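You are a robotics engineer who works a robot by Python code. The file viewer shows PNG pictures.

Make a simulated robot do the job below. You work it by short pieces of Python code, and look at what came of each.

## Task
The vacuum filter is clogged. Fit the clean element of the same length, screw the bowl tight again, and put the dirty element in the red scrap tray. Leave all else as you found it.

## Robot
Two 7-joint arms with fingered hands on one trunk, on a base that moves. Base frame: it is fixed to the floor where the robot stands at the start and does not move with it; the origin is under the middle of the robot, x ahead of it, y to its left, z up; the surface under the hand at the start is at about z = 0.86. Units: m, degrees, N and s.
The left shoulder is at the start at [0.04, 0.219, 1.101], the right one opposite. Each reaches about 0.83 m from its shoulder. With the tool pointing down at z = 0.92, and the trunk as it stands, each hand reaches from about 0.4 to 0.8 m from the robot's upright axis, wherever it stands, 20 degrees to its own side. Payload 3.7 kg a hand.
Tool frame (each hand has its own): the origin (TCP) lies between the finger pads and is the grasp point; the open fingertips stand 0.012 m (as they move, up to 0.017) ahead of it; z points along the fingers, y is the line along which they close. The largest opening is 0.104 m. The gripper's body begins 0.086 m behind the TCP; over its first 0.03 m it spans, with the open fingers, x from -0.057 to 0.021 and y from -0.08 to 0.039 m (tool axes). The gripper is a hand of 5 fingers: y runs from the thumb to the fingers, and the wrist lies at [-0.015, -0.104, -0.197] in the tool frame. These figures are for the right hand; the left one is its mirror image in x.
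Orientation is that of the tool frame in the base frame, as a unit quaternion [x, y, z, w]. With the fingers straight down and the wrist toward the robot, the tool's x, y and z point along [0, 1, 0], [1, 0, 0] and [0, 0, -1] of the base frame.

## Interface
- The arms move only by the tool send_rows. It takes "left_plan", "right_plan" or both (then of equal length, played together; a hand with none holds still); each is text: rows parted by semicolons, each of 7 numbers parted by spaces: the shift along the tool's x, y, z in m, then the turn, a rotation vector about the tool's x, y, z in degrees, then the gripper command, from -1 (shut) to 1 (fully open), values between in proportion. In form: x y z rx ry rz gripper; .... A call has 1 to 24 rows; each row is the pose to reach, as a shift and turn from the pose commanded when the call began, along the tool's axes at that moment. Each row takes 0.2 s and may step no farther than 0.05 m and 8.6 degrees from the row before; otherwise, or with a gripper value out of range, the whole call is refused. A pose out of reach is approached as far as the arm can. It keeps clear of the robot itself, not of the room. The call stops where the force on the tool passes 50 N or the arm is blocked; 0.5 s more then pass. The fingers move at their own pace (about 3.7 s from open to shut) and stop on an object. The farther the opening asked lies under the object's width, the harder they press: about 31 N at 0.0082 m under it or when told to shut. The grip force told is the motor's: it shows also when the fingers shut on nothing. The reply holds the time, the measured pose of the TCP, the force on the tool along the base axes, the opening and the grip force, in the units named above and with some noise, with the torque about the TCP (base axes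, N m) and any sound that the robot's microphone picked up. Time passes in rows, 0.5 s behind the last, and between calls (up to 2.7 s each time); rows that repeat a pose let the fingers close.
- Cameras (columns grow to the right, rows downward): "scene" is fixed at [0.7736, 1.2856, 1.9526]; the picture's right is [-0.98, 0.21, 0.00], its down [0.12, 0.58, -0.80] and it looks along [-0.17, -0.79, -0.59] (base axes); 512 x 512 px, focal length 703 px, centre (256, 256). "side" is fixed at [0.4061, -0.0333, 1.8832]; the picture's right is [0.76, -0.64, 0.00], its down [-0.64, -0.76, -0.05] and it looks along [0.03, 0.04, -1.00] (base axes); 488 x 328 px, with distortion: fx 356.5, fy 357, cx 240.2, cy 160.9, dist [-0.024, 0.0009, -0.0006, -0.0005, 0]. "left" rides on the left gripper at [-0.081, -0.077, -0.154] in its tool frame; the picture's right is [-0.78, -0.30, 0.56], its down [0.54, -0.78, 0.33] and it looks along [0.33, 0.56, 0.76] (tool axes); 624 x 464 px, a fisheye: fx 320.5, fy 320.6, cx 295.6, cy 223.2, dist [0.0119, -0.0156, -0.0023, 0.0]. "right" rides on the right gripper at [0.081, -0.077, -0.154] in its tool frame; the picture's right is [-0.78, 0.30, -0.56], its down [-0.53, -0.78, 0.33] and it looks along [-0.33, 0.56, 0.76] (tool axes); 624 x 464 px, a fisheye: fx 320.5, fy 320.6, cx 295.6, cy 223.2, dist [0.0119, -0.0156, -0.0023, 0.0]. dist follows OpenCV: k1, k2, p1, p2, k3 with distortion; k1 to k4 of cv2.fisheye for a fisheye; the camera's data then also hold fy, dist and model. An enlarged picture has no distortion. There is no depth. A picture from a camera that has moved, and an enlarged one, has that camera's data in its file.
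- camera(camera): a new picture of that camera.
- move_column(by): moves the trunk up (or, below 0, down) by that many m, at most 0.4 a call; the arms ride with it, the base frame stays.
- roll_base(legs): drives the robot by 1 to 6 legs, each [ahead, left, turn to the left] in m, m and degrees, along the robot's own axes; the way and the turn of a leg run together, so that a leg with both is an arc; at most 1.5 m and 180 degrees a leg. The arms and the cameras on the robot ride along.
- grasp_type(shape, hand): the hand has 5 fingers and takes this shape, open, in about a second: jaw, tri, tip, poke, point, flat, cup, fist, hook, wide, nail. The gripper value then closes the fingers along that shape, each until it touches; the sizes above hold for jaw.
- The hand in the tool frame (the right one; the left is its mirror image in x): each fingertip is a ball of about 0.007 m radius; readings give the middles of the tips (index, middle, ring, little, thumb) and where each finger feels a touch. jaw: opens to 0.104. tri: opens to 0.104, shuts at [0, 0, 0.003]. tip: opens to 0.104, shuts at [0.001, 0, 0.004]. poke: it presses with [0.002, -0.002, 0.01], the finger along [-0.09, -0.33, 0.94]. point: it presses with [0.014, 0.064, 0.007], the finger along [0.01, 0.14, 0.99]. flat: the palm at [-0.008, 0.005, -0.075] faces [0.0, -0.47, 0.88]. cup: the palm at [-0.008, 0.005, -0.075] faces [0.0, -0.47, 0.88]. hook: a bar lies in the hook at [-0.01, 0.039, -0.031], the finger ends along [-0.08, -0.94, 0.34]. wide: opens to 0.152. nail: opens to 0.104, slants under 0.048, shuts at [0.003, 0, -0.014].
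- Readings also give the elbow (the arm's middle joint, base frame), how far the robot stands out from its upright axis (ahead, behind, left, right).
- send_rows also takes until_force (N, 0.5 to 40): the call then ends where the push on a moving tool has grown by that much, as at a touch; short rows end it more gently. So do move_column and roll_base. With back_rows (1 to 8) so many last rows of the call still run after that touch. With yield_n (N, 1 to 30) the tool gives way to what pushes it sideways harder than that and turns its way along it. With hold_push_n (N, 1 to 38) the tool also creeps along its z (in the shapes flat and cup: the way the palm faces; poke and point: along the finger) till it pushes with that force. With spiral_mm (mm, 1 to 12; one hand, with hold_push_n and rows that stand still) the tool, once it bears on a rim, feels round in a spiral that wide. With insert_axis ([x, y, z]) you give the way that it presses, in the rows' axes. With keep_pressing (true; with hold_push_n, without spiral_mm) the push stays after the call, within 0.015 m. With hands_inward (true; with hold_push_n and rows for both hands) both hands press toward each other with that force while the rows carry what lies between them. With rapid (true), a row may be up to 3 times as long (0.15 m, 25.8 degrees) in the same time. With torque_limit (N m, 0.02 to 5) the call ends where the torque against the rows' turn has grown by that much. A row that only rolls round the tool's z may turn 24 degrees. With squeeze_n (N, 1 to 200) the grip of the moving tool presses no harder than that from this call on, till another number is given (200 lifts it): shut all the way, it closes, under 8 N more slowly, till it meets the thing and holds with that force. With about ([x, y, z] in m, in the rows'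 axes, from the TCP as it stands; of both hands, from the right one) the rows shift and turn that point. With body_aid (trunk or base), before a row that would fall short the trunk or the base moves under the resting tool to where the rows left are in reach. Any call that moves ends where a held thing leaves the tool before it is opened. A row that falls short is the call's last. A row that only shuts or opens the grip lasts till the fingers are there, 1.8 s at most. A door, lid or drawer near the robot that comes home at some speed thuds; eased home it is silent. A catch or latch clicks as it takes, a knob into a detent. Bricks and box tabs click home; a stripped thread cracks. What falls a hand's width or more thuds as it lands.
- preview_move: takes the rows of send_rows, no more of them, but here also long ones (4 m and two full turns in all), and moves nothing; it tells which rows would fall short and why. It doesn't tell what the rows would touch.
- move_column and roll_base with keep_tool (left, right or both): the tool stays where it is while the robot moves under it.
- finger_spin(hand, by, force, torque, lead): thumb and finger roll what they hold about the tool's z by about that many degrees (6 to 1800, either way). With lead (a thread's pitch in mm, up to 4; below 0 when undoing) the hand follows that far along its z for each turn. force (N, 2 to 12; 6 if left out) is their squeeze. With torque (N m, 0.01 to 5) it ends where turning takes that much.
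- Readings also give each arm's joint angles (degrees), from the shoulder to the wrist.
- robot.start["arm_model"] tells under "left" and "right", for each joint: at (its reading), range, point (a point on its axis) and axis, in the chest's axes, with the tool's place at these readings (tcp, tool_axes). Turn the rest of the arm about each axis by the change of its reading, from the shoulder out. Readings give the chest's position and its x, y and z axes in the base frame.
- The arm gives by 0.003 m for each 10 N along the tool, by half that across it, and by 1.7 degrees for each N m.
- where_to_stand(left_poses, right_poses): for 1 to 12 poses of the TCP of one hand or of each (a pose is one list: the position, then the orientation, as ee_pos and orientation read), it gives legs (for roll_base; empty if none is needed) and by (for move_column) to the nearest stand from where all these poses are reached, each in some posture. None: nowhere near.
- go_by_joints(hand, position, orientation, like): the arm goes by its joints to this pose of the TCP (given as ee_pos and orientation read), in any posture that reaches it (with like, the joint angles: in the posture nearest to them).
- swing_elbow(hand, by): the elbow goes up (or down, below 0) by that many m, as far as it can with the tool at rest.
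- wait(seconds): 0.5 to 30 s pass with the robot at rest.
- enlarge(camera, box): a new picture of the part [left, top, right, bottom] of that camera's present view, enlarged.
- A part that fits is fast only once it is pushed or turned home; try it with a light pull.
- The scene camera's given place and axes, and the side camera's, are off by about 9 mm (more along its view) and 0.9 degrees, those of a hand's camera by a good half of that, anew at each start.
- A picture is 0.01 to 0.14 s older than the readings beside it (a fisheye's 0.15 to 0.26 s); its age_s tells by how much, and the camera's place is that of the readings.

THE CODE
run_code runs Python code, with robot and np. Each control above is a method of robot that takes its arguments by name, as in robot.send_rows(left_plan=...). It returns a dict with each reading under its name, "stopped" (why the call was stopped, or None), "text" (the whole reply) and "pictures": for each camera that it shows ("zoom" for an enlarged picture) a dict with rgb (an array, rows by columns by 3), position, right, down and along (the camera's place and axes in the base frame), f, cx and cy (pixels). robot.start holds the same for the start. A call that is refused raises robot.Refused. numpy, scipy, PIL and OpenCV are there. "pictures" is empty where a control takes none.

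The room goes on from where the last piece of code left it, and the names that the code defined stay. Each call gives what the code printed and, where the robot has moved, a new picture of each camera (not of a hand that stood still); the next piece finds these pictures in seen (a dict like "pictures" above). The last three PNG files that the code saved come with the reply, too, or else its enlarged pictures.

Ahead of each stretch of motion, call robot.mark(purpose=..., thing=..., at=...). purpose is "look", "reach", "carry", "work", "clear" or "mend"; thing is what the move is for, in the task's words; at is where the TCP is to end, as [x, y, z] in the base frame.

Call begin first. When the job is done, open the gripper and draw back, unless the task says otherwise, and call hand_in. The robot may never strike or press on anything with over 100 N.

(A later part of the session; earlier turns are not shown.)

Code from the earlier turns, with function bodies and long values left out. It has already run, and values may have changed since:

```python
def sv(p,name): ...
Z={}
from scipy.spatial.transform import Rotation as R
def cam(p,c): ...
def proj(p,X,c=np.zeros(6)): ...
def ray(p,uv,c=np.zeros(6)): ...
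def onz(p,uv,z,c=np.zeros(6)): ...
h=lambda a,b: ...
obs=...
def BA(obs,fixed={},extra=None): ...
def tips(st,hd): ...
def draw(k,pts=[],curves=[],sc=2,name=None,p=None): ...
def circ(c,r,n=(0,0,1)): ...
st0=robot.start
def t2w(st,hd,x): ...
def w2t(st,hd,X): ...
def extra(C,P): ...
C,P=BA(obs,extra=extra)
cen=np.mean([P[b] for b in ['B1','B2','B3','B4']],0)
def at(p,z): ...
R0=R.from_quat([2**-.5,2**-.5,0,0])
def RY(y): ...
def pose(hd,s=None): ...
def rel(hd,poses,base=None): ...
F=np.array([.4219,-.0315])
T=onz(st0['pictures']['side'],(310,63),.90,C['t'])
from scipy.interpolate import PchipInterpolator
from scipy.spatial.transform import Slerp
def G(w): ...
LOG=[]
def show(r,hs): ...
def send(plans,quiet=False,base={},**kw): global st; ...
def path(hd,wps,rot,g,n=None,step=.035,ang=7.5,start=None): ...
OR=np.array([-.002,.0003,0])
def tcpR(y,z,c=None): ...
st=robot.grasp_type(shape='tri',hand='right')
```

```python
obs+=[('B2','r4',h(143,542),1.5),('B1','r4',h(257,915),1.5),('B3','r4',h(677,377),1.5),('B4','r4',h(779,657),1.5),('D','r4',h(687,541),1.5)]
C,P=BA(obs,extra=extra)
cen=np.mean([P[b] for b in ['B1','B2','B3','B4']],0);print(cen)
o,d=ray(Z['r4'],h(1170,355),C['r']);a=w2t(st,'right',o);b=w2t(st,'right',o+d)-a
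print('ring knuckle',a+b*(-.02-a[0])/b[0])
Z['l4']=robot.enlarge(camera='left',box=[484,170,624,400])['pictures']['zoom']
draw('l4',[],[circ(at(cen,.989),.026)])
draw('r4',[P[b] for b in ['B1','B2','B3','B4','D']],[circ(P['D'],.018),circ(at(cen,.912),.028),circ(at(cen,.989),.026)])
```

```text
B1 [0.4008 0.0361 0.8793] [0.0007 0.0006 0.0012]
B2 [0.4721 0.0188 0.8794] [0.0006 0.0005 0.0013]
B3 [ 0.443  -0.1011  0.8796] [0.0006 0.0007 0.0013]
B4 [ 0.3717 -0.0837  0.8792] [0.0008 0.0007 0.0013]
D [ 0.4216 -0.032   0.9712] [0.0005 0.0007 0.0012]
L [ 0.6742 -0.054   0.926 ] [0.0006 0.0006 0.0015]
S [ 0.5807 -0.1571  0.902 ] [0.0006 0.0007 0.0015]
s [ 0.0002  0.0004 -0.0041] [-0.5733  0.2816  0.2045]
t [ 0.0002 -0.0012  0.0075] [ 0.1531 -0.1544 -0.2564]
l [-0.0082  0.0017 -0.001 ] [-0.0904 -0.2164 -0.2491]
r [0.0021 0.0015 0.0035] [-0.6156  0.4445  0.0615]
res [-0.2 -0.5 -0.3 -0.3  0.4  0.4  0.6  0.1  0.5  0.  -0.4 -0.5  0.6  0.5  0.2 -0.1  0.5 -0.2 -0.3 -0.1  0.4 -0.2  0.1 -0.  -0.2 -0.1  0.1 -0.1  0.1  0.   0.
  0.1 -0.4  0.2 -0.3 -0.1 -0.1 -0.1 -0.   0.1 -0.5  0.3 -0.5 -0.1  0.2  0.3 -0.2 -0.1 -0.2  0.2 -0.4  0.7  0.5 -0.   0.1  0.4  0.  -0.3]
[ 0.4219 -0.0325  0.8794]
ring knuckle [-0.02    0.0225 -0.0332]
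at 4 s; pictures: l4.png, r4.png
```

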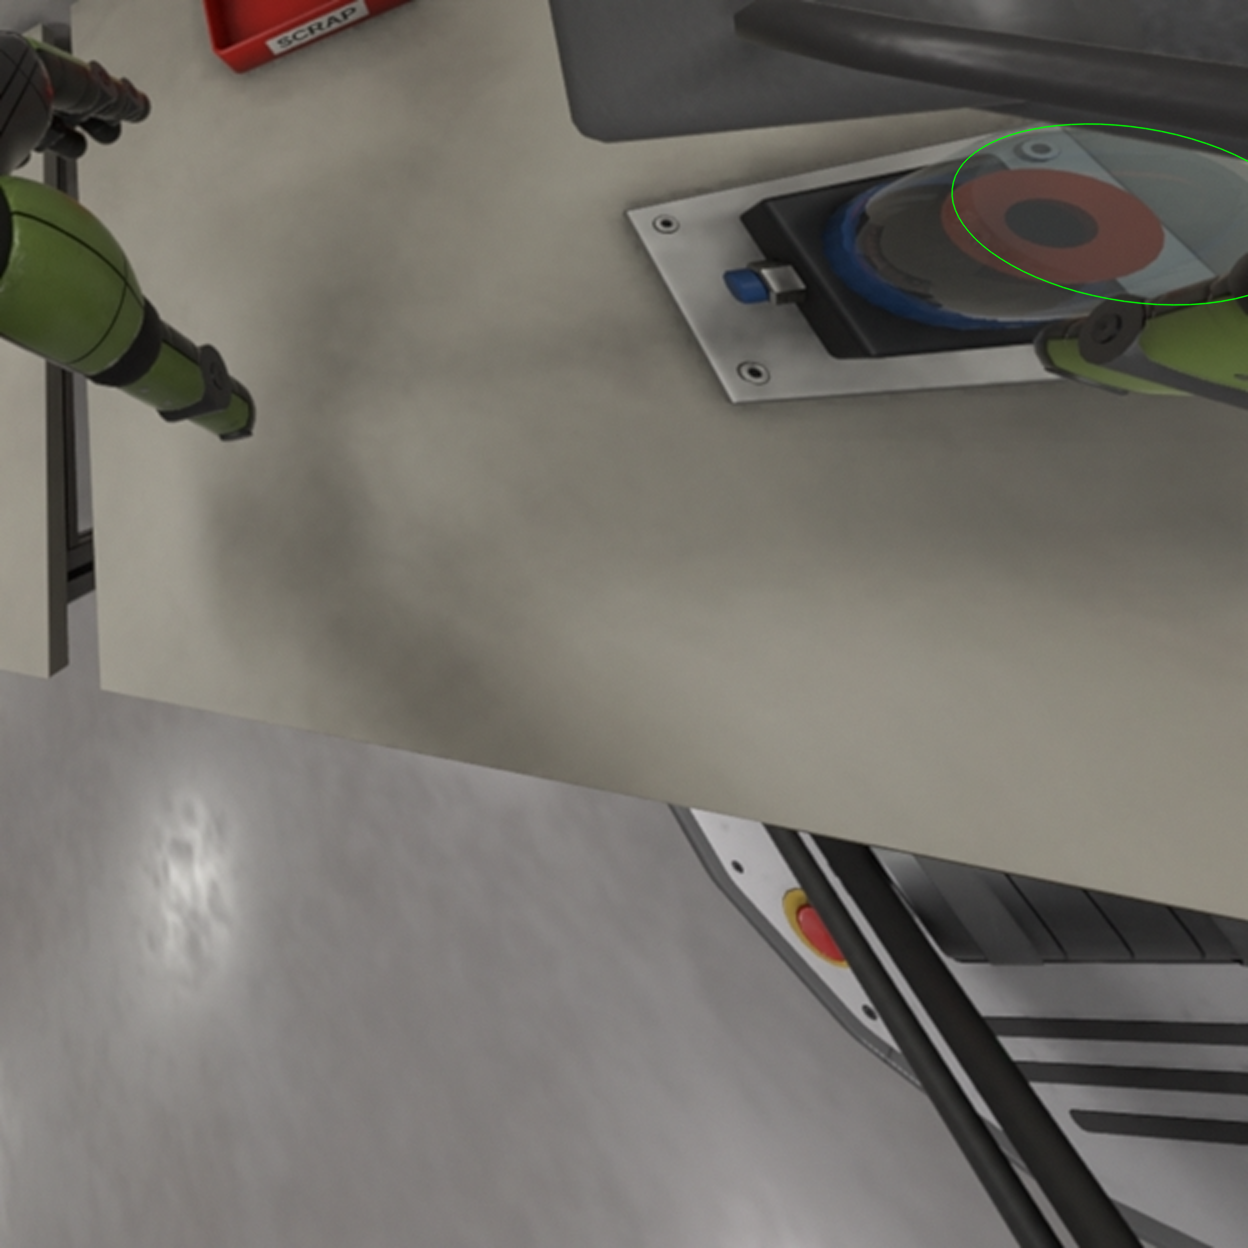

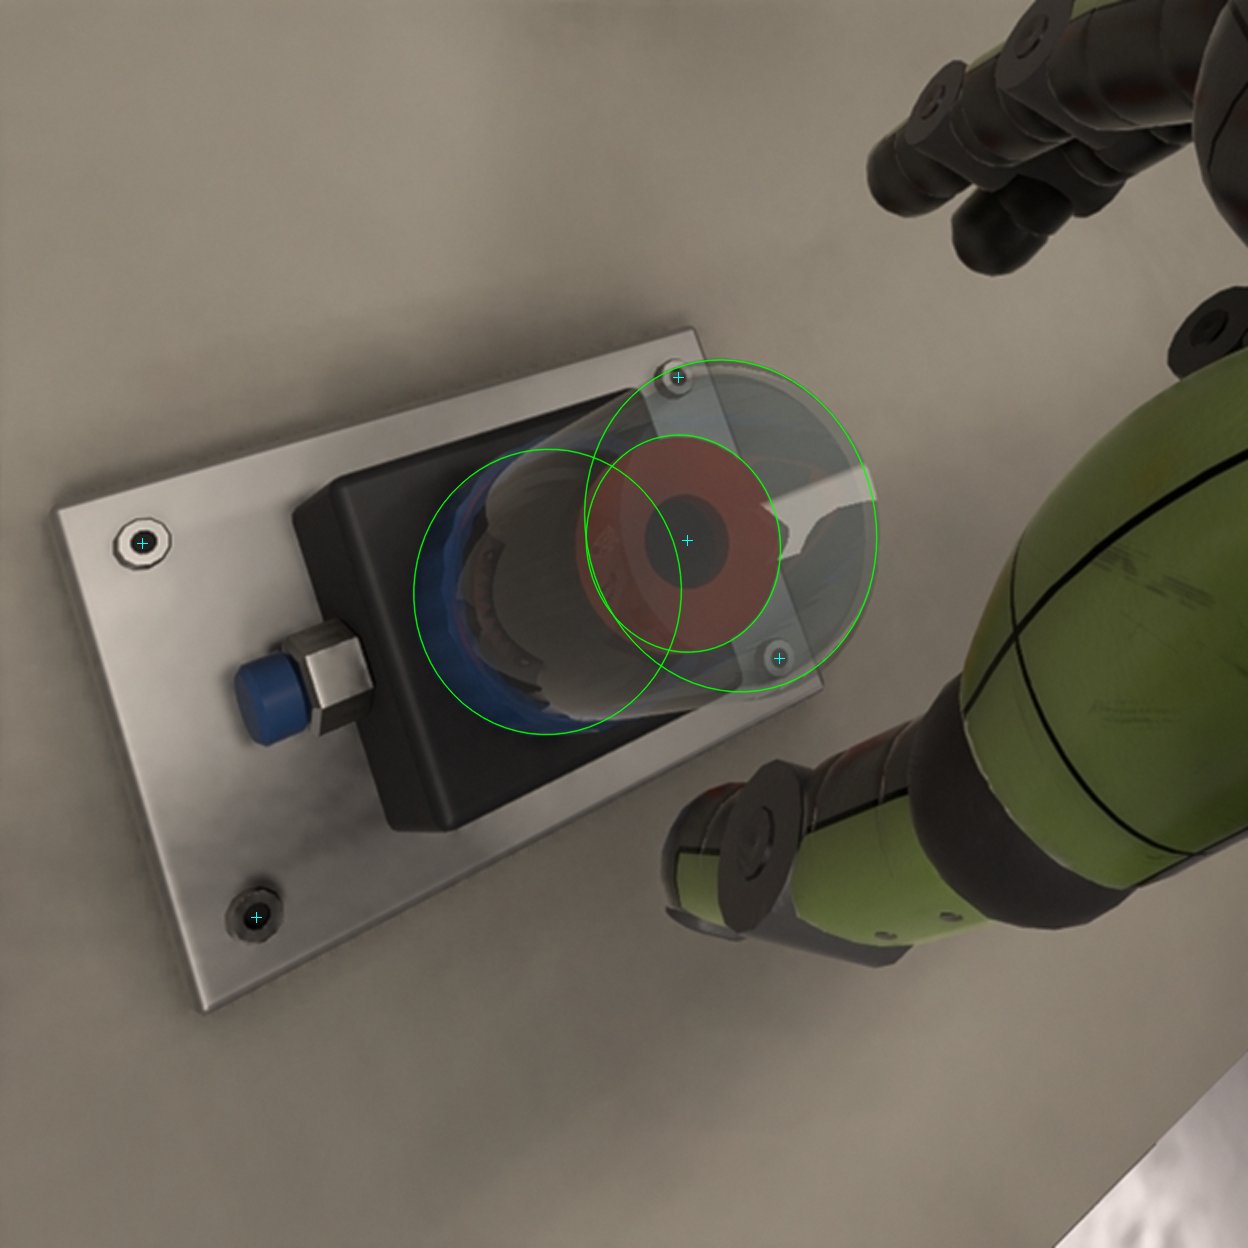

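```python
r=robot.camera(camera='right');print(r['text']);print(r.keys())
CT={hd:(w2t(st0,hd,st0['pictures'][hd]['position']),pose(hd,st0)[1].inv()*R.from_matrix(cam(st0['pictures'][hd],np.zeros(6))[1])) for hd in ['left','right']}
def campose(hd,p):
    o,M=cam(p,np.zeros(6));r=R.from_matrix(M)*CT[hd][1].inv();return o-r.apply(CT[hd][0]),r
print(CT['right'][0],campose('right',r['pictures']['right'])[0],campose('right',Z['r4'])[0],st['pictures'].keys())
print(robot.preview_move(right_plan='0 0 0 0 0 0 0.63')['text'],tips(st,'right'))
```

```text
taken
dict_keys(['stopped', 'text', 'taken', 'pictures'])
[ 0.0816 -0.0781 -0.1544] [ 0.4222 -0.031   1.0259] [ 0.4222 -0.031   1.0259] dict_keys([])
every row is in reach
right fingertips at the last pose, as now bent (base frame): [[0.454, -0.068, 1.022], [0.439, -0.077, 1.022], [0.397, -0.036, 1.081], [0.387, -0.041, 1.088], [0.397, 0.014, 1.023]] [[ 0.4517 -0.0685  1.0221]
 [ 0.4382 -0.0771  1.0226]
 [ 0.3958 -0.0366  1.0818]
 [ 0.3862 -0.0414  1.0885]
 [ 0.3955  0.0133  1.0223]]
at 4 s; pictures: scene, side
```

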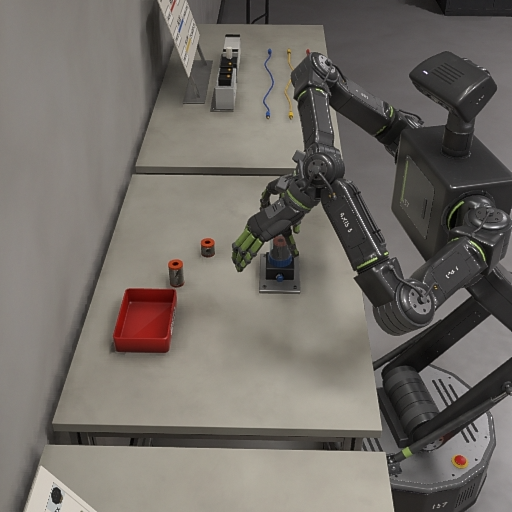

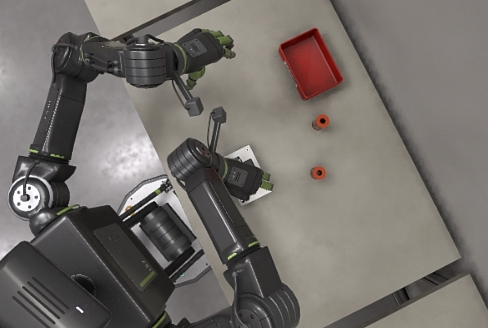

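```python
F=np.array([.4218,-.0320]);OR=np.array([-.0008,-.0005,0])
CMD={'right':(np.array([.4224,-.0303,1.026]),RY(-60)),'left':pose('left',st0)}
def go(plans,**kw):
    r=send(plans,base=CMD,**kw)
    for hd,ps in plans.items():
        if r['stopped'] is None and 'hold_push_n' not in kw: CMD[hd]=(np.array(ps[-1][0]),ps[-1][1])
        else: CMD[hd]=pose(hd,r)
    return r
robot.mark(purpose='reach',thing='filter bowl',at=list(tcpR(-60,.969)))
rows=[(tcpR(-60,z),RY(-60),G(w)) for z,w in [(1.014,.081),(.997,.076),(.982,.072),(.972,.068),(.969,.064),(.969,.040),(.969,.040),(.969,.040)]]
r=go({'right':rows})
Z['r5']=robot.enlarge(camera='right',box=[130,170,370,410])['pictures']['zoom']
draw('r5',[P[b] for b in ['B1','B2','B3','B4','D']],[])
```

```text
t 7.2 stopped None
   right_ee_pos: [0.4223, -0.0307, 0.9688]
   right_orientation: [0.966, 0.259, -0.001, 0.001]
   right_wrist_force: [-1.1, 1.5, 0.3]
   right_mean force: [-1.12, 1.12, -0.11]
   right_wrist_torque: [-0.01, 0.02, 0.04]
   right_width: 0.0436
   right_gripper_force: 11.1
   right_shape: tri
   right_fingertips: [[0.0092, 0.0299, 0.0045], [-0.0085, 0.0309, 0.005], [-0.0253, -0.0069, -0.0633], [-0.0359, -0.0068, -0.069], [-0.0006, -0.0321, 0.0026]]
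   right_touch: [[0.0068, 0.0267, 0.0043], [-0.0086, 0.0273, 0.0035], -, -, [-0.0002, -0.0269, 0.0037]]
   right_joint angles: [122.4, 4.0, -111.1, 100.7, -80.1, 99.6, -33.1]
   right_elbow: [0.311, -0.2256, 1.2658]
   right joints allow a turn about the tool's z of: [230.0, -120.0]
   robot x, y, heading: [0.0013, -0.0002, 0.2]
   chest position: [0.0024, 0.002, 1.0998]
   ypr right [-59.9821  -0.081   -0.1403]
at 7 s; pictures: scene, right, side, r5.png
```

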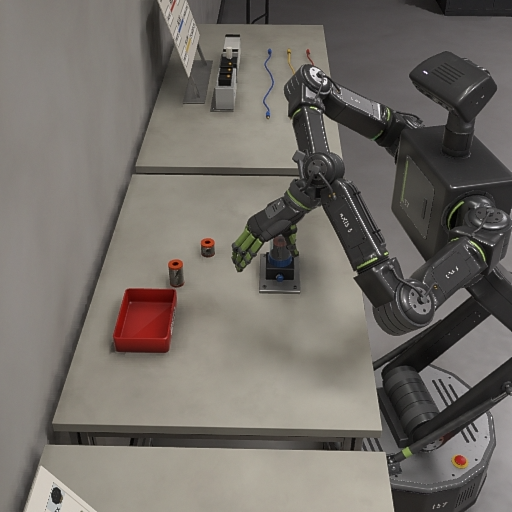

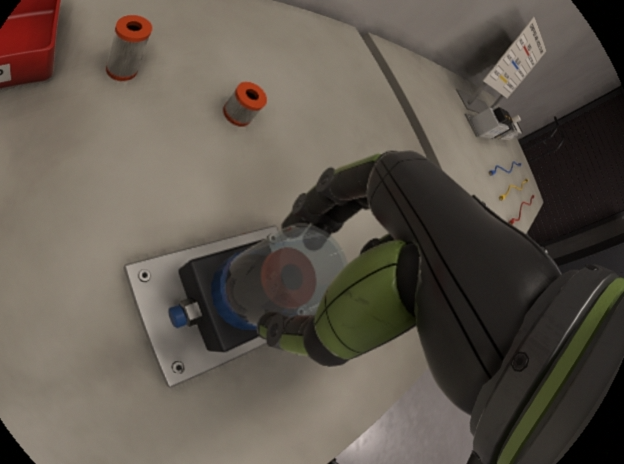

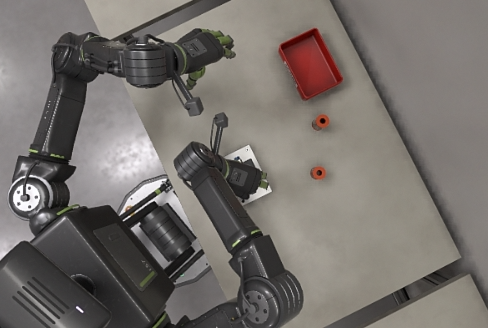

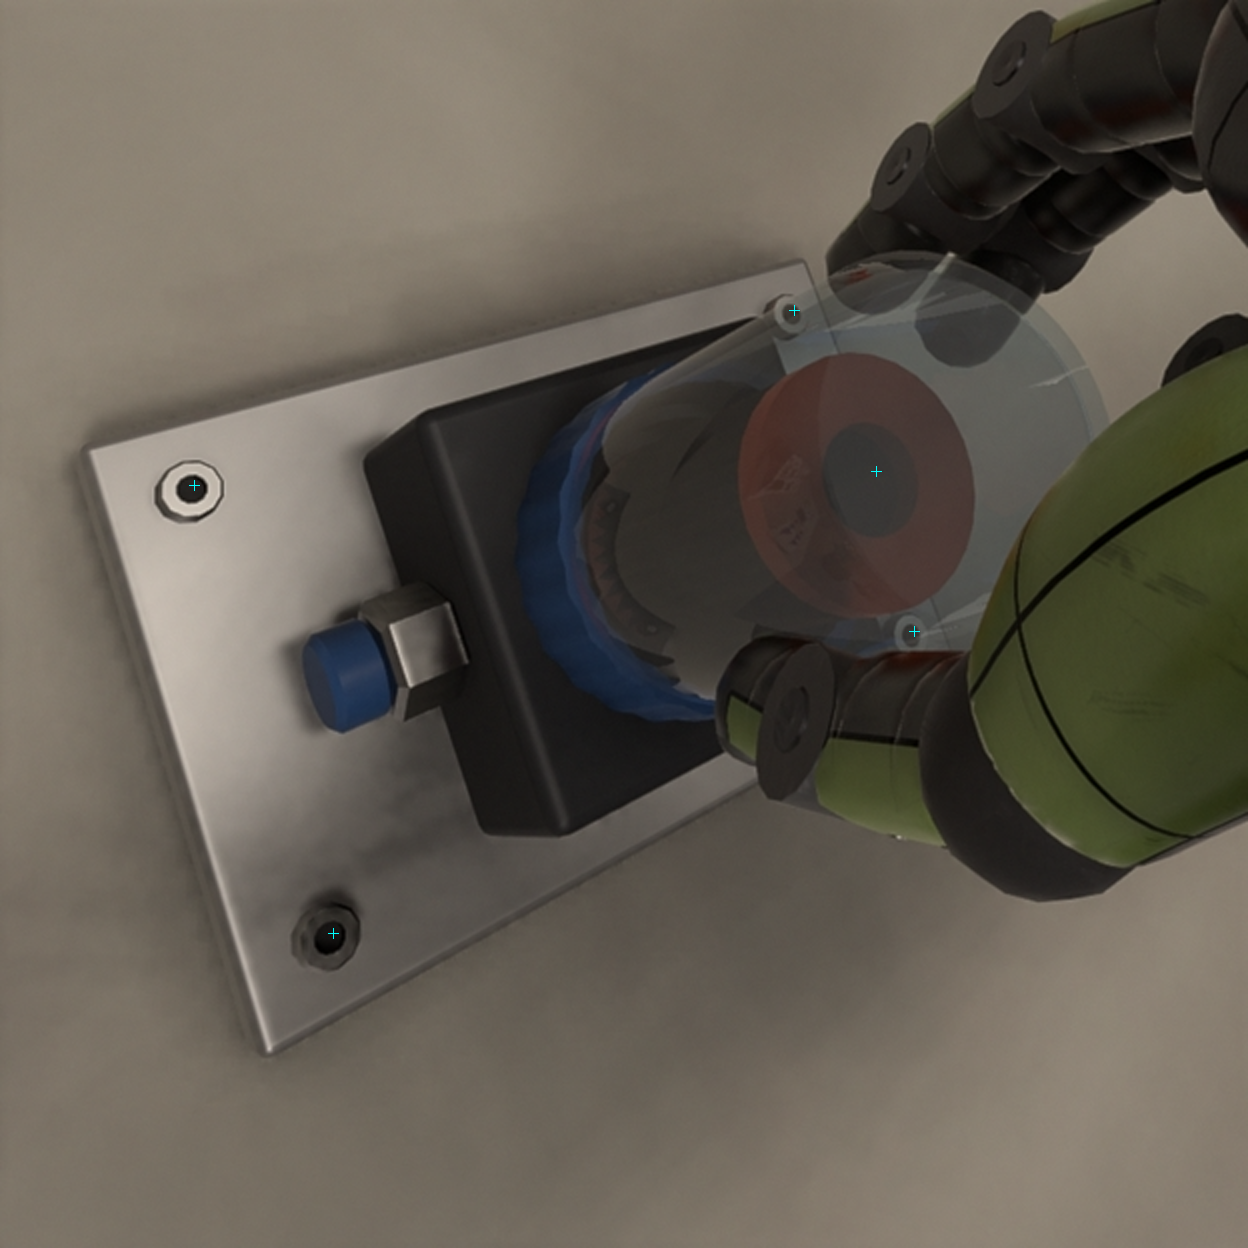

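```python
robot.mark(purpose='work',thing='filter bowl (unscrew)',at=list(tcpR(75,.971)))
rows=[(tcpR(-60,.969),RY(-60),-1)]+[(tcpR(y,.969),RY(y),-1) for y in [-58,-54,-50,-45,-40]]
r=go({'right':rows})
Z['r6']=robot.enlarge(camera='right',box=[130,170,370,410])['pictures']['zoom']
draw('r6',[P[b] for b in ['B1','B2','B3','B4','D']],[])
```

```text
t 8.9 stopped None
   right_ee_pos: [0.4214, -0.0321, 0.9678]
   right_orientation: [0.908, 0.419, -0.001, 0.001]
   right_wrist_force: [-2.4, -1.0, 1.2]
   right_wrist_torque: [0.06, 0.06, -0.23]
   right_width: 0.0391
   right_gripper_force: 30.7
   right_shape: tri
   right_fingertips: [[0.0081, 0.0297, 0.004], [-0.0088, 0.03, 0.0045], [-0.0249, -0.0049, -0.0657], [-0.0368, -0.005, -0.0711], [0.0046, -0.0325, 0.0033]]
   right_touch: [[0.0057, 0.0256, 0.0038], [-0.0089, 0.0265, 0.0048], -, -, [0.0039, -0.0278, 0.0024]]
   right_joint angles: [123.1, 9.0, -110.0, 109.4, -89.4, 93.4, -46.0]
   right_elbow: [0.3092, -0.2491, 1.2663]
   right joints allow a turn about the tool's z of: [250.0, -100.0]
   robot x, y, heading: [0.0013, -0.0002, 0.2]
   chest position: [0.0016, 0.0016, 1.099]
   ypr right [-40.4576  -0.056   -0.1521]
at 9 s; pictures: scene, right, side, r6.png
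```

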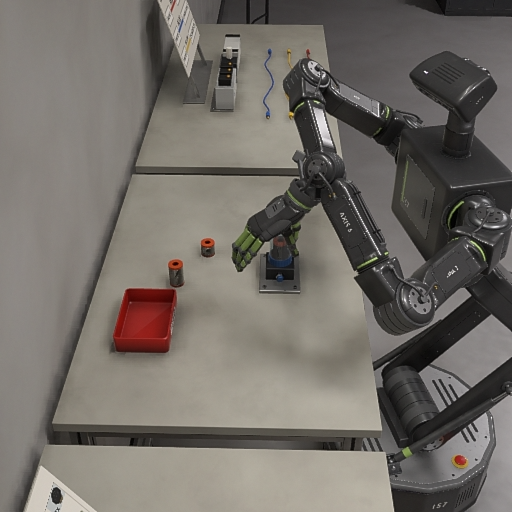

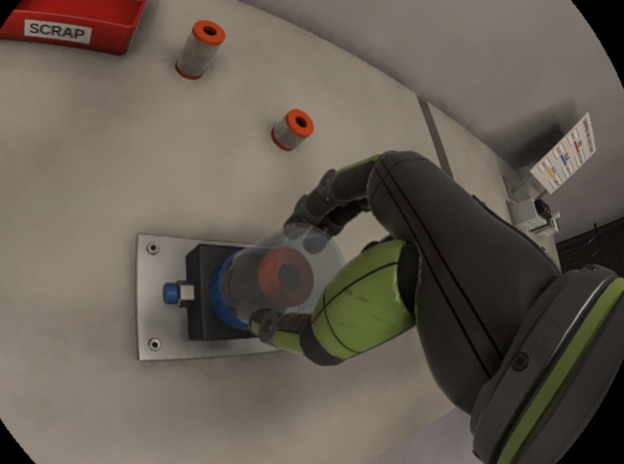

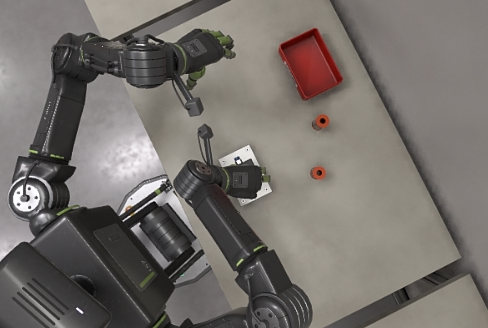

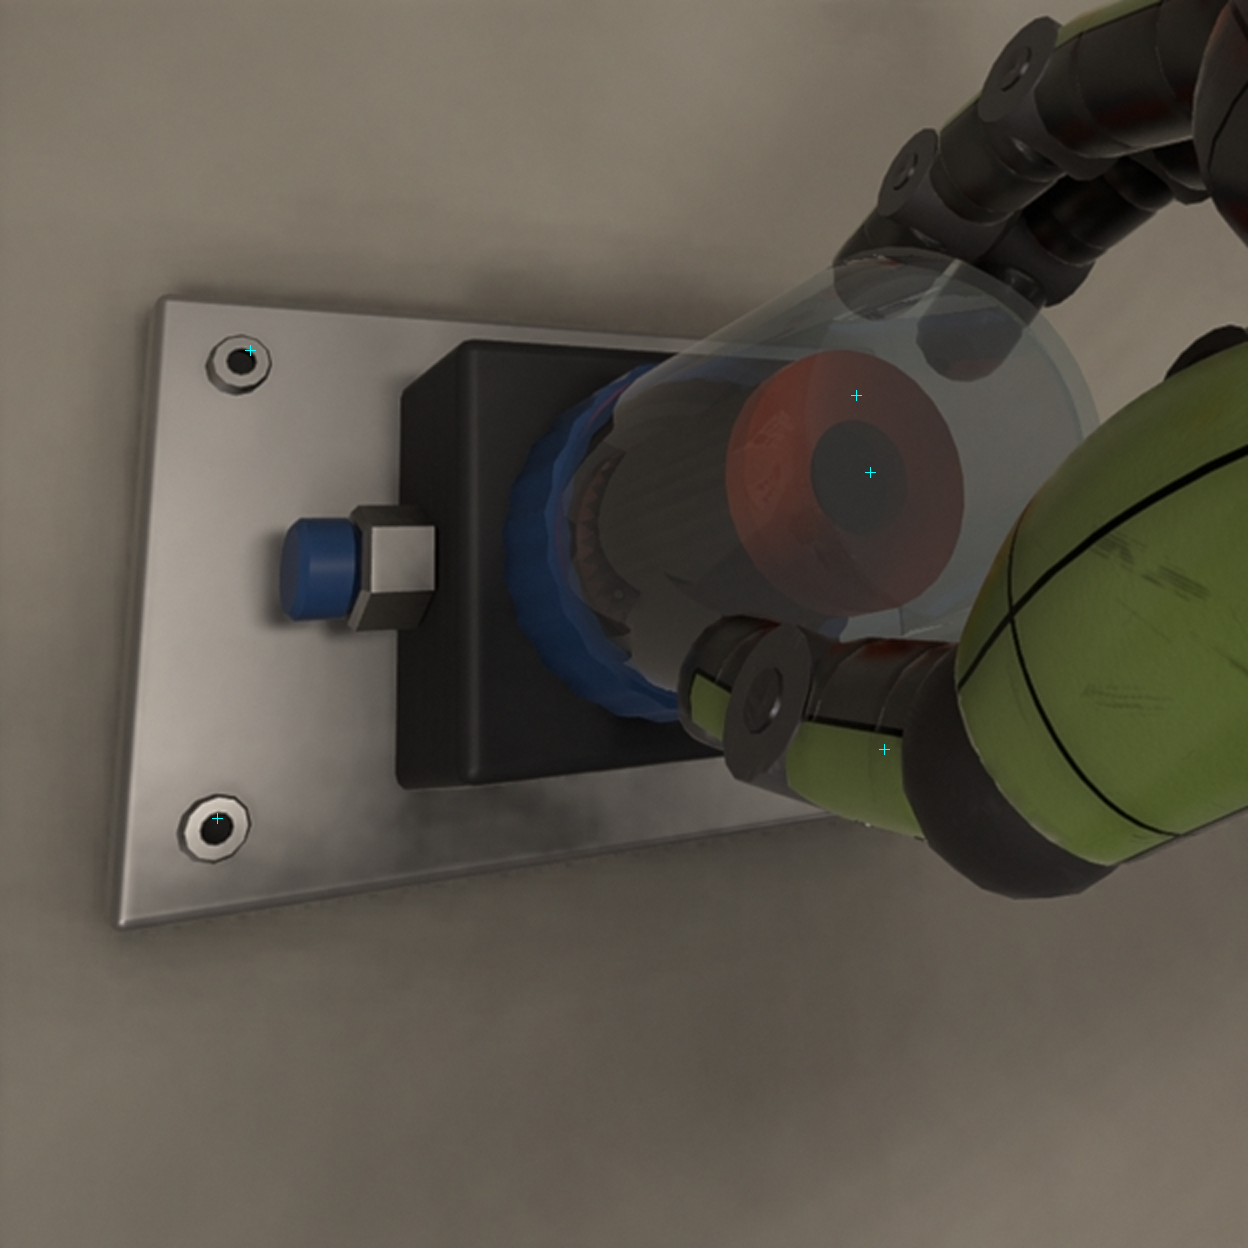

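```python
def turn(y0,y1,z0,z1,g,stp=8.4):
    n=int(np.ceil(abs(y1-y0)/stp));return [(tcpR(y0+(y1-y0)*i/n,z0+(z1-z0)*i/n),RY(y0+(y1-y0)*i/n),g) for i in range(1,n+1)]
for ye in [80,70,60,50]:
    rows=turn(-40,ye,.969,.9705,-1)
    t=robot.preview_move(right_plan=rel('right',rows,CMD['right']))['text'];print(ye,t[:200])
    if t.startswith('every'): break
r=go({'right':rows},torque_limit=1.0)
Z['r7']=robot.enlarge(camera='right',box=[130,170,370,410])['pictures']['zoom']
draw('r7',[P[b] for b in ['B1','B2','B3','B4','D']],[])
Z['s5']=robot.enlarge(camera='scene',box=[240,220,325,305])['pictures']['zoom'];draw('s5')
```

```text
80 right hand would fall short: row 14, 15 (row 14: joint 7 at its end (1 is at the shoulder); short by 0.0 m and 5.0 degrees; another posture of the arm reaches the last pose; with body_aid the robot lo
70 right hand would fall short: row 14 (row 14: joint 7 at its end (1 is at the shoulder); short by 0.0 m and 3.0 degrees; another posture of the arm reaches the last pose; with body_aid the robot looks 
60 every row is in reach
right fingertips at the last pose, as now bent (base frame): [[0.429, -0.001, 0.966], [0.444, -0.009, 0.966], [0.44, -0.048, 1.035], [0.451, -0.054, 1.04], [0.402, -0.057, 0.967]
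t 11.7 stopped None
   right_ee_pos: [0.4214, -0.0303, 0.9687]
   right_orientation: [0.257, 0.967, -0.002, 0.002]
   right_wrist_force: [-2.2, 1.5, -0.1]
   right_wrist_torque: [0.03, -0.01, -0.04]
   right_width: 0.039
   right_gripper_force: 31.7
   right_shape: tri
   right_fingertips: [[0.0106, 0.0286, 0.0043], [-0.0081, 0.0304, 0.004], [-0.0249, -0.0049, -0.0657], [-0.0368, -0.005, -0.0711], [0.0024, -0.0321, 0.0031]]
   right_touch: [[0.0083, 0.026, 0.004], [-0.0077, 0.0257, 0.0039], -, -, [0.0019, -0.027, 0.0033]]
   right_joint angles: [115.0, 38.5, -106.4, 116.1, -84.1, 45.9, -161.5]
   right_elbow: [0.2773, -0.4038, 1.2078]
   right joints allow a turn about the tool's z of: [350.0, 0.0]
   robot x, y, heading: [0.0013, -0.0002, 0.2]
   chest position: [0.0022, 0.0007, 1.1002]
   ypr right [60.2327  0.1625 -0.2802]
at 12 s; pictures: scene, right, side, r7.png, s5.png
```

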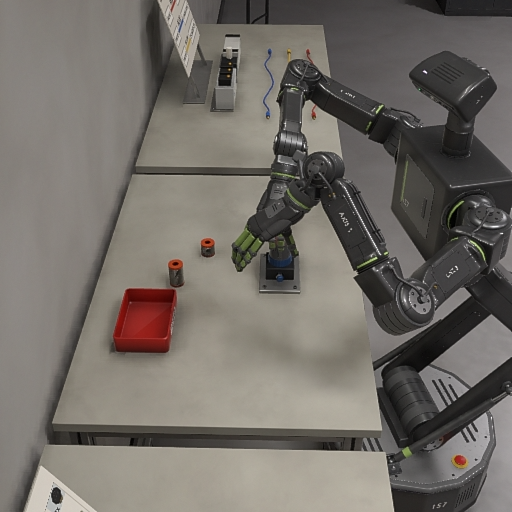

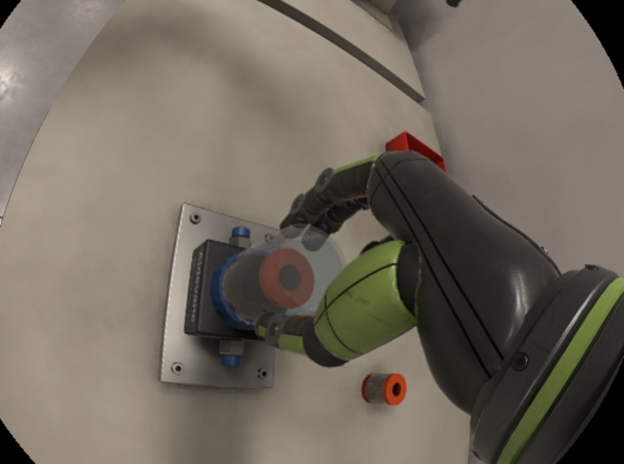

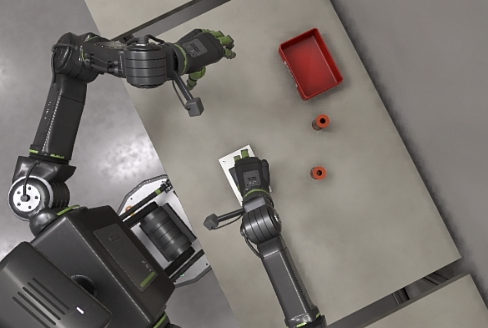

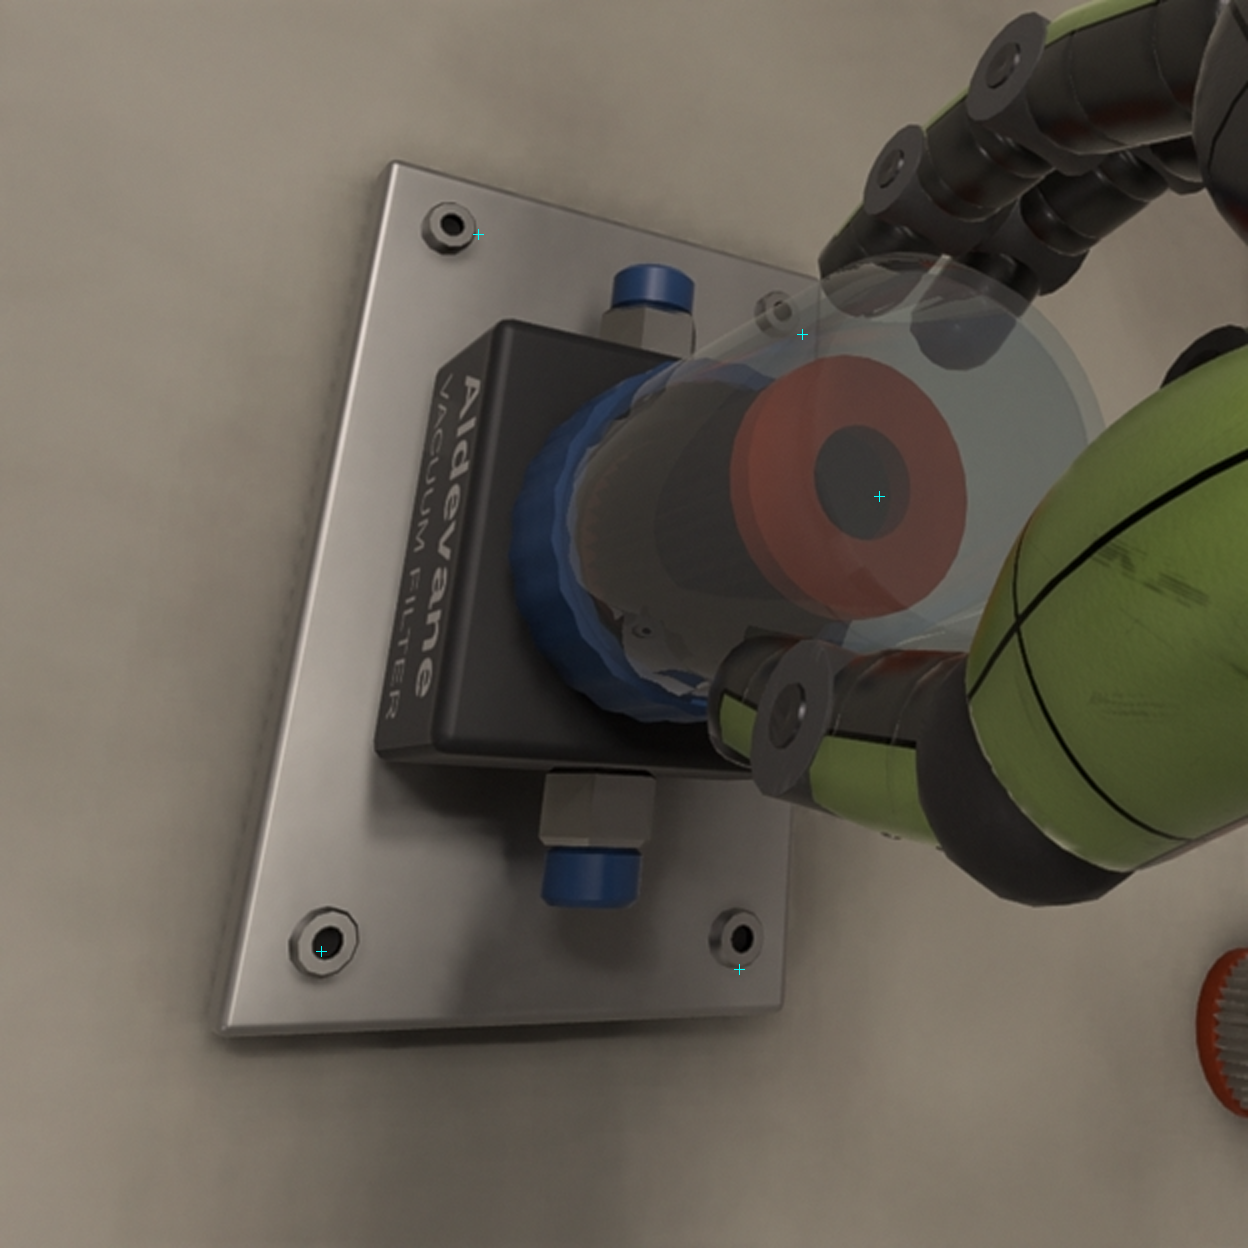

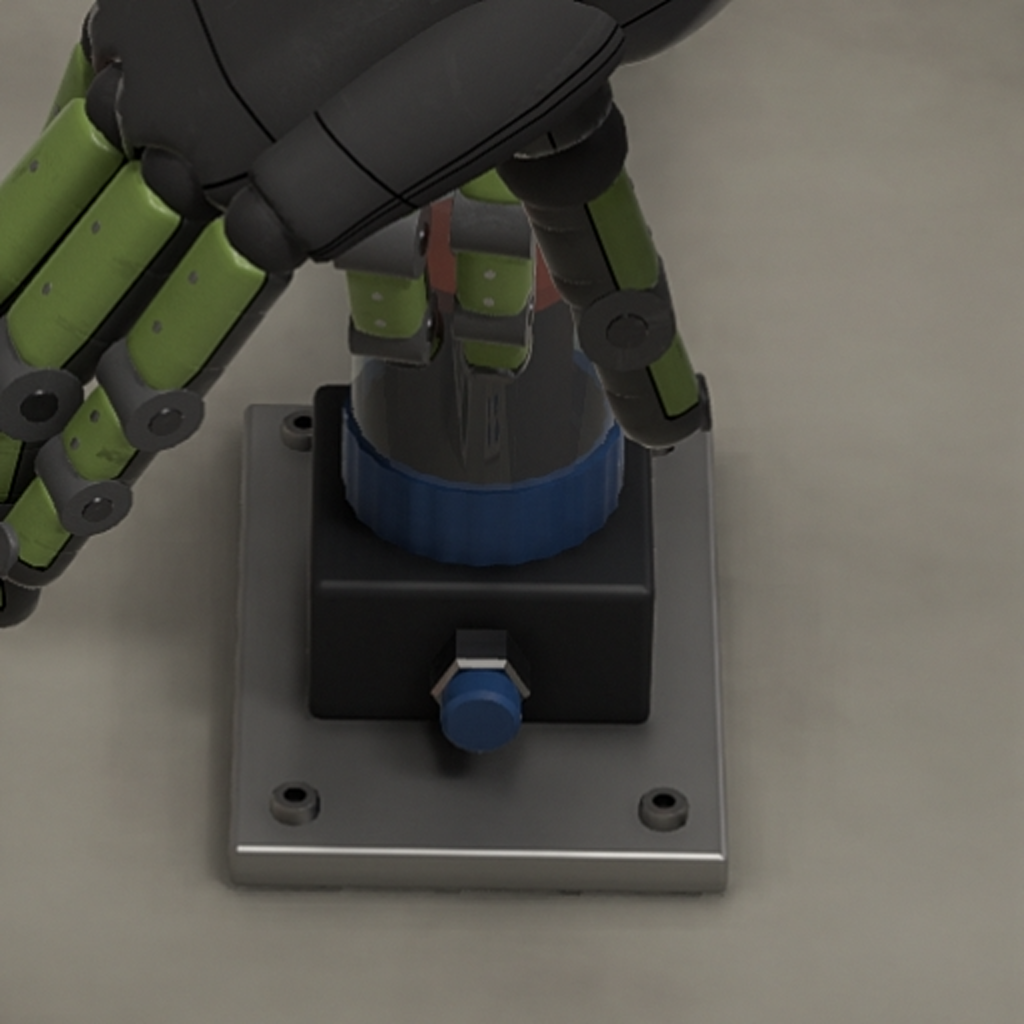

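```python
def collar(p):
    a=p['rgb'].astype(float);b=(a[...,2]-a[...,0])[150:300,228:256].mean(1)
    i=np.argmax(b);m=np.median(b[b>b.max()*.6]);idx=np.where(b>m/2)[0];lo=idx[-1]
    e=150+lo+(b[lo]-m/2)/(b[lo]-b[lo+1])+.5
    o,d=ray(p,(242,e),C['s']);dh=d[:2]/np.linalg.norm(d[:2]);s=((cen[:2]-o[:2])@dh-.028)/np.linalg.norm(d[:2])
    return (o+s*d)[2]
def collar_now():
    Z['s6']=robot.enlarge(camera='scene',box=[240,220,325,305])['pictures']['zoom'];return 1000*(collar(Z['s6'])-collar(Z['s1']))
print(collar(Z['s1']),collar(Z['s5']),collar_now())
Z['r8']=robot.enlarge(camera='right',box=[130,170,370,410])['pictures']['zoom']
draw('r8',[P[b] for b in ['B1','B2','B3','B4','D']],[])
print(campose('right',Z['r7'])[0],campose('right',Z['r8'])[0])
```

```text
0.9117083288572816 0.9122176741630192 0.48982764008043134
[ 0.4205 -0.0287  0.9694] [ 0.4205 -0.0287  0.9694]
at 12 s; pictures: r8.png
```

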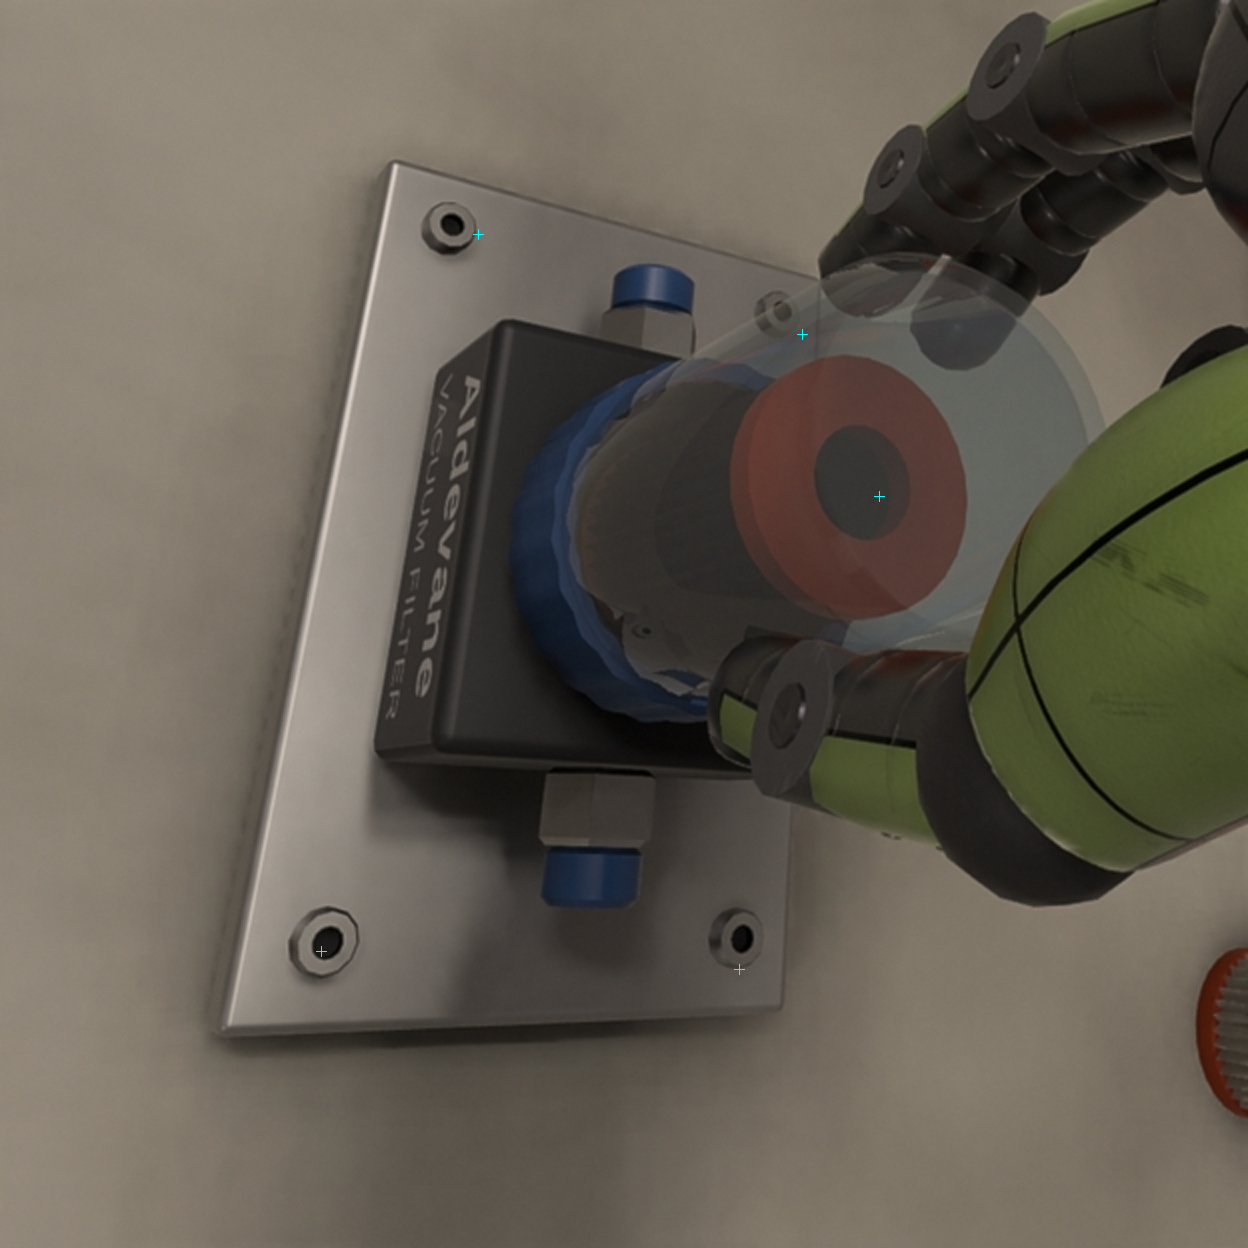

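```python
def collar(p):
    a=p['rgb'].astype(float);b=(a[...,2]-a[...,0])[150:300,228:256].mean(1)
    g=np.gradient(b);i=np.argmin(g);w=np.clip(-g[i-3:i+4],0,None);e=150+.5+(np.arange(i-3,i+4)*w).sum()/w.sum()
    o,d=ray(p,(242,e),C['s']);dh=d[:2]/np.linalg.norm(d[:2]);s=((cen[:2]-o[:2])@dh-.028)/np.linalg.norm(d[:2])
    return (o+s*d)[2]
print(collar_now())
F=np.array([.4211,-.0314]);OR=np.array([0.,-.0004,0])
def regrip(y1,z,w=.064):
    p,r0=CMD['right'];y0=(r0*R0.inv()).as_euler('ZYX',degrees=True)[0]
    n=int(np.ceil(abs(y1-y0)/16));rows=[(p,r0,G(w))]
    ye=y1+np.sign(y0-y1)*5
    rows+=[(p,RY(y0+(ye-y0)*i/n),G(w)) for i in range(1,n+1)]
    rows+=[(tcpR(y1,z),RY(y1),G(w)),(tcpR(y1,z),RY(y1),-1)]
    return go({'right':rows},quiet=True)
def brief(r,hd='right'):
    print(r['time_s'],r['stopped'],r[hd+'_ee_pos'],'yaw %.1f'%(pose(hd,r)[1]*R0.inv()).as_euler('ZYX',degrees=True)[0],'F',r.get(hd+'_mean force',r[hd+'_wrist_force']),'T',r[hd+'_wrist_torque'],r[hd+'_width'],r[hd+'_gripper_force'],[ln for ln in r['text'].split('\n') if 'sound' in ln or 'heard' in ln])
r=regrip(-65,.969);brief(r)
assert r['stopped'] is None
r=go({'right':turn(-65,58,.969,.972,-1)},quiet=True);brief(r);print(collar_now());draw('s6')
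```

```text
0.5725747053695329
16.2 None [0.42, -0.0313, 0.9683] yaw -65.0 F [-0.8, -0.2, 0.0] T [0.03, 0.01, 0.0] 0.0408 30.3 []
19.9 None [0.4224, -0.0334, 0.9703] yaw 58.3 F [3.2, -2.1, -3.5] T [-0.07, 0.02, -0.02] 0.0397 31.1 []
1.1831422278771875
at 20 s; pictures: scene, side, s6.png
```

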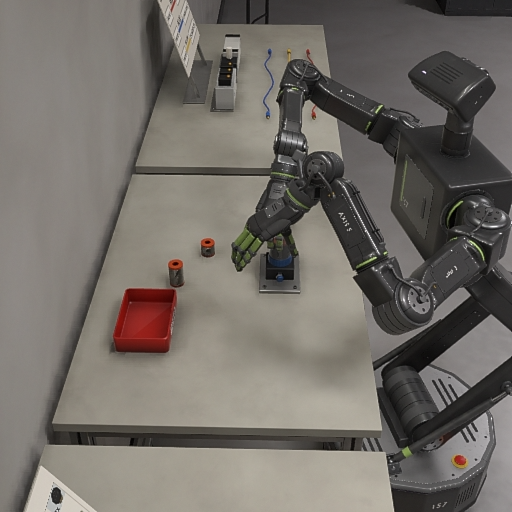

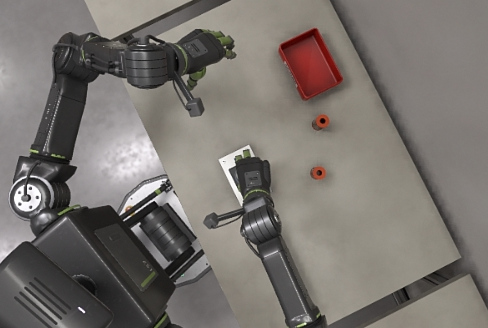

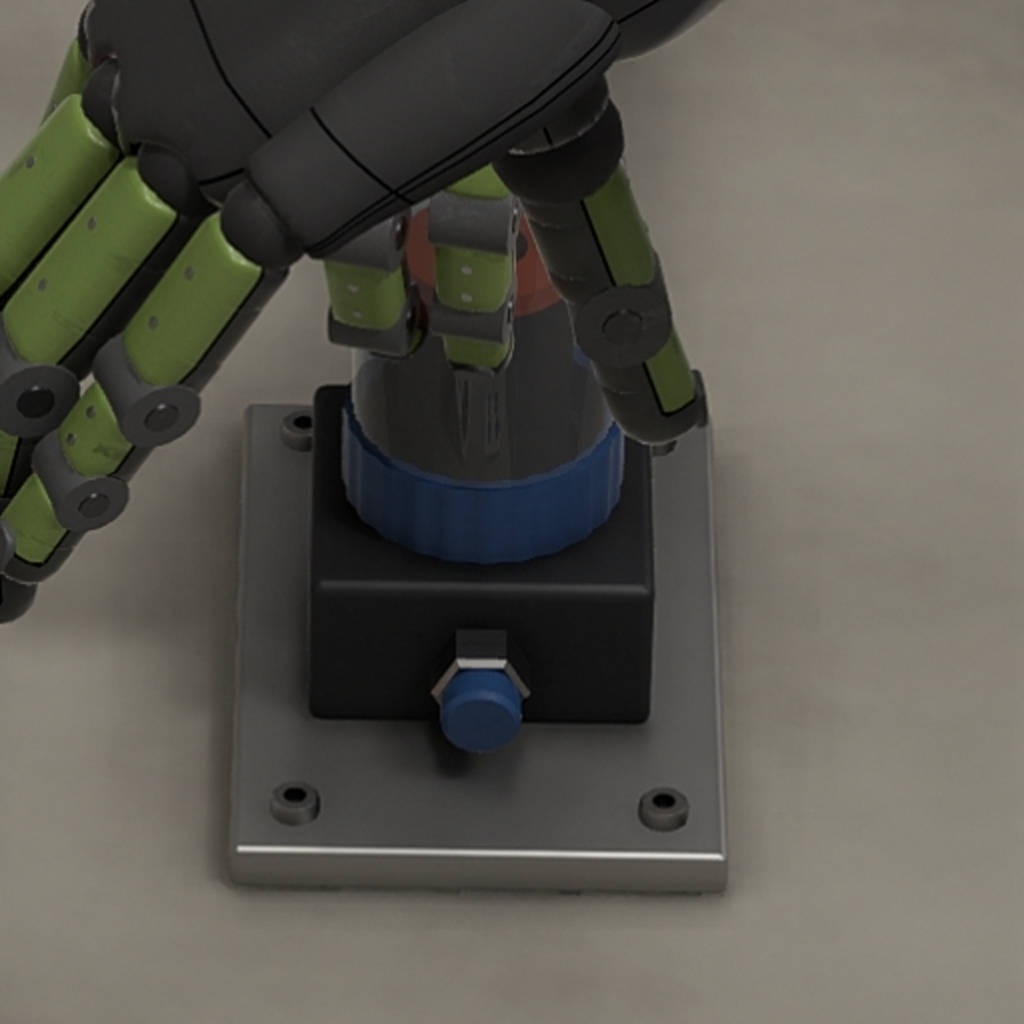

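```python
show(LOG[-2],['right']);show(LOG[-1],['right','left'])
def cmdpos(hd):
    t=robot.preview_move(**{hd+'_plan':'0 0 0 0 0 0 -1'})
    return (np.array(t[hd+' fingertips at the last pose, as now bent (base frame)'])-CMD[hd][1].apply(np.array(st[hd+'_fingertips']))).mean(0)
print(cmdpos('right'),CMD['right'][0])
Z['r8']=robot.enlarge(camera='right',box=[130,170,370,410])['pictures']['zoom']
draw('r8',[P[b] for b in ['B1','B2','B3','B4','D']],[])
```

```text
t 16.2 stopped None
   right_ee_pos: [0.42, -0.0313, 0.9683]
   right_orientation: [0.976, 0.216, 0.001, 0.001]
   right_wrist_force: [-0.8, -0.2, 0.0]
   right_wrist_torque: [0.03, 0.01, 0.0]
   right_width: 0.0408
   right_gripper_force: 30.3
   right_shape: tri
   right_fingertips: [[0.0101, 0.0313, 0.0044], [-0.0097, 0.0312, 0.005], [-0.025, -0.0069, -0.0608], [-0.0361, -0.0074, -0.0661], [-0.0005, -0.0309, 0.0027]]
   right_touch: [[0.0092, 0.027, 0.0033], [-0.0075, 0.0274, 0.0044], -, -, [-0.0005, -0.0252, 0.0026]]
   right_joint angles: [122.7, 2.8, -111.8, 99.0, -77.2, 100.5, -29.4]
   right_elbow: [0.3124, -0.2146, 1.2632]
   right joints allow a turn about the tool's z of: [230.0, -130.0]
   robot x, y, heading: [0.0013, -0.0002, 0.2]
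   chest position: [0.002, 0.002, 1.0998]
   ypr right [-65.042   -0.1367   0.0872]
t 19.9 stopped None
   left_ee_pos: [0.5106, 0.1951, 1.0998]
   left_orientation: [0.707, 0.707, -0.001, -0.001]
   left_wrist_force: [-0.1, -0.9, 0.1]
   left_wrist_torque: [0.01, 0.03, -0.01]
   left_width: 0.1036
   left_gripper_force: 0.0
   left_shape: jaw
   left_fingertips: [[-0.0061, 0.058, 0.003], [0.0112, 0.0591, 0.0042], [0.0281, 0.0606, -0.0002], [0.0428, 0.0567, -0.0184], [0.0, -0.0587, 0.0021]]
   left_joint angles: [88.1, 38.3, -47.1, 102.4, 62.9, -110.1, 47.7]
   left_elbow: [0.2992, 0.4057, 1.1059]
   right_ee_pos: [0.4224, -0.0334, 0.9703]
   right_orientation: [0.273, 0.962, -0.003, 0.0]
   right_wrist_force: [3.2, -2.1, -3.5]
   right_wrist_torque: [-0.07, 0.02, -0.02]
   right_width: 0.0397
   right_gripper_force: 31.1
   right_shape: tri
   right_fingertips: [[0.0094, 0.0311, 0.0045], [-0.009, 0.0299, 0.0046], [-0.0244, -0.0041, -0.0662], [-0.0372, -0.006, -0.0716], [0.0012, -0.0317, 0.0031]]
   right_touch: [[0.009, 0.0267, 0.004], [-0.0073, 0.0266, 0.0035], -, -, [0.0008, -0.027, 0.0032]]
   right_joint angles: [115.3, 38.5, -106.3, 116.5, -85.4, 46.4, -158.5]
   right_elbow: [0.2795, -0.4008, 1.2083]
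   right joints allow a turn about the tool's z of: [350.0, 0.0]
   robot x, y, heading: [0.0013, -0.0002, 0.2]
   chest position: [0.0033, -0.0012, 1.0998]
   ypr right [58.3136  0.3307 -0.0939]
   ypr left [0.     0.1621 0.    ]
[ 0.4214 -0.0307  0.9721] [ 0.4213 -0.0311  0.972 ]
at 20 s; pictures: scene, side, r8.png
```

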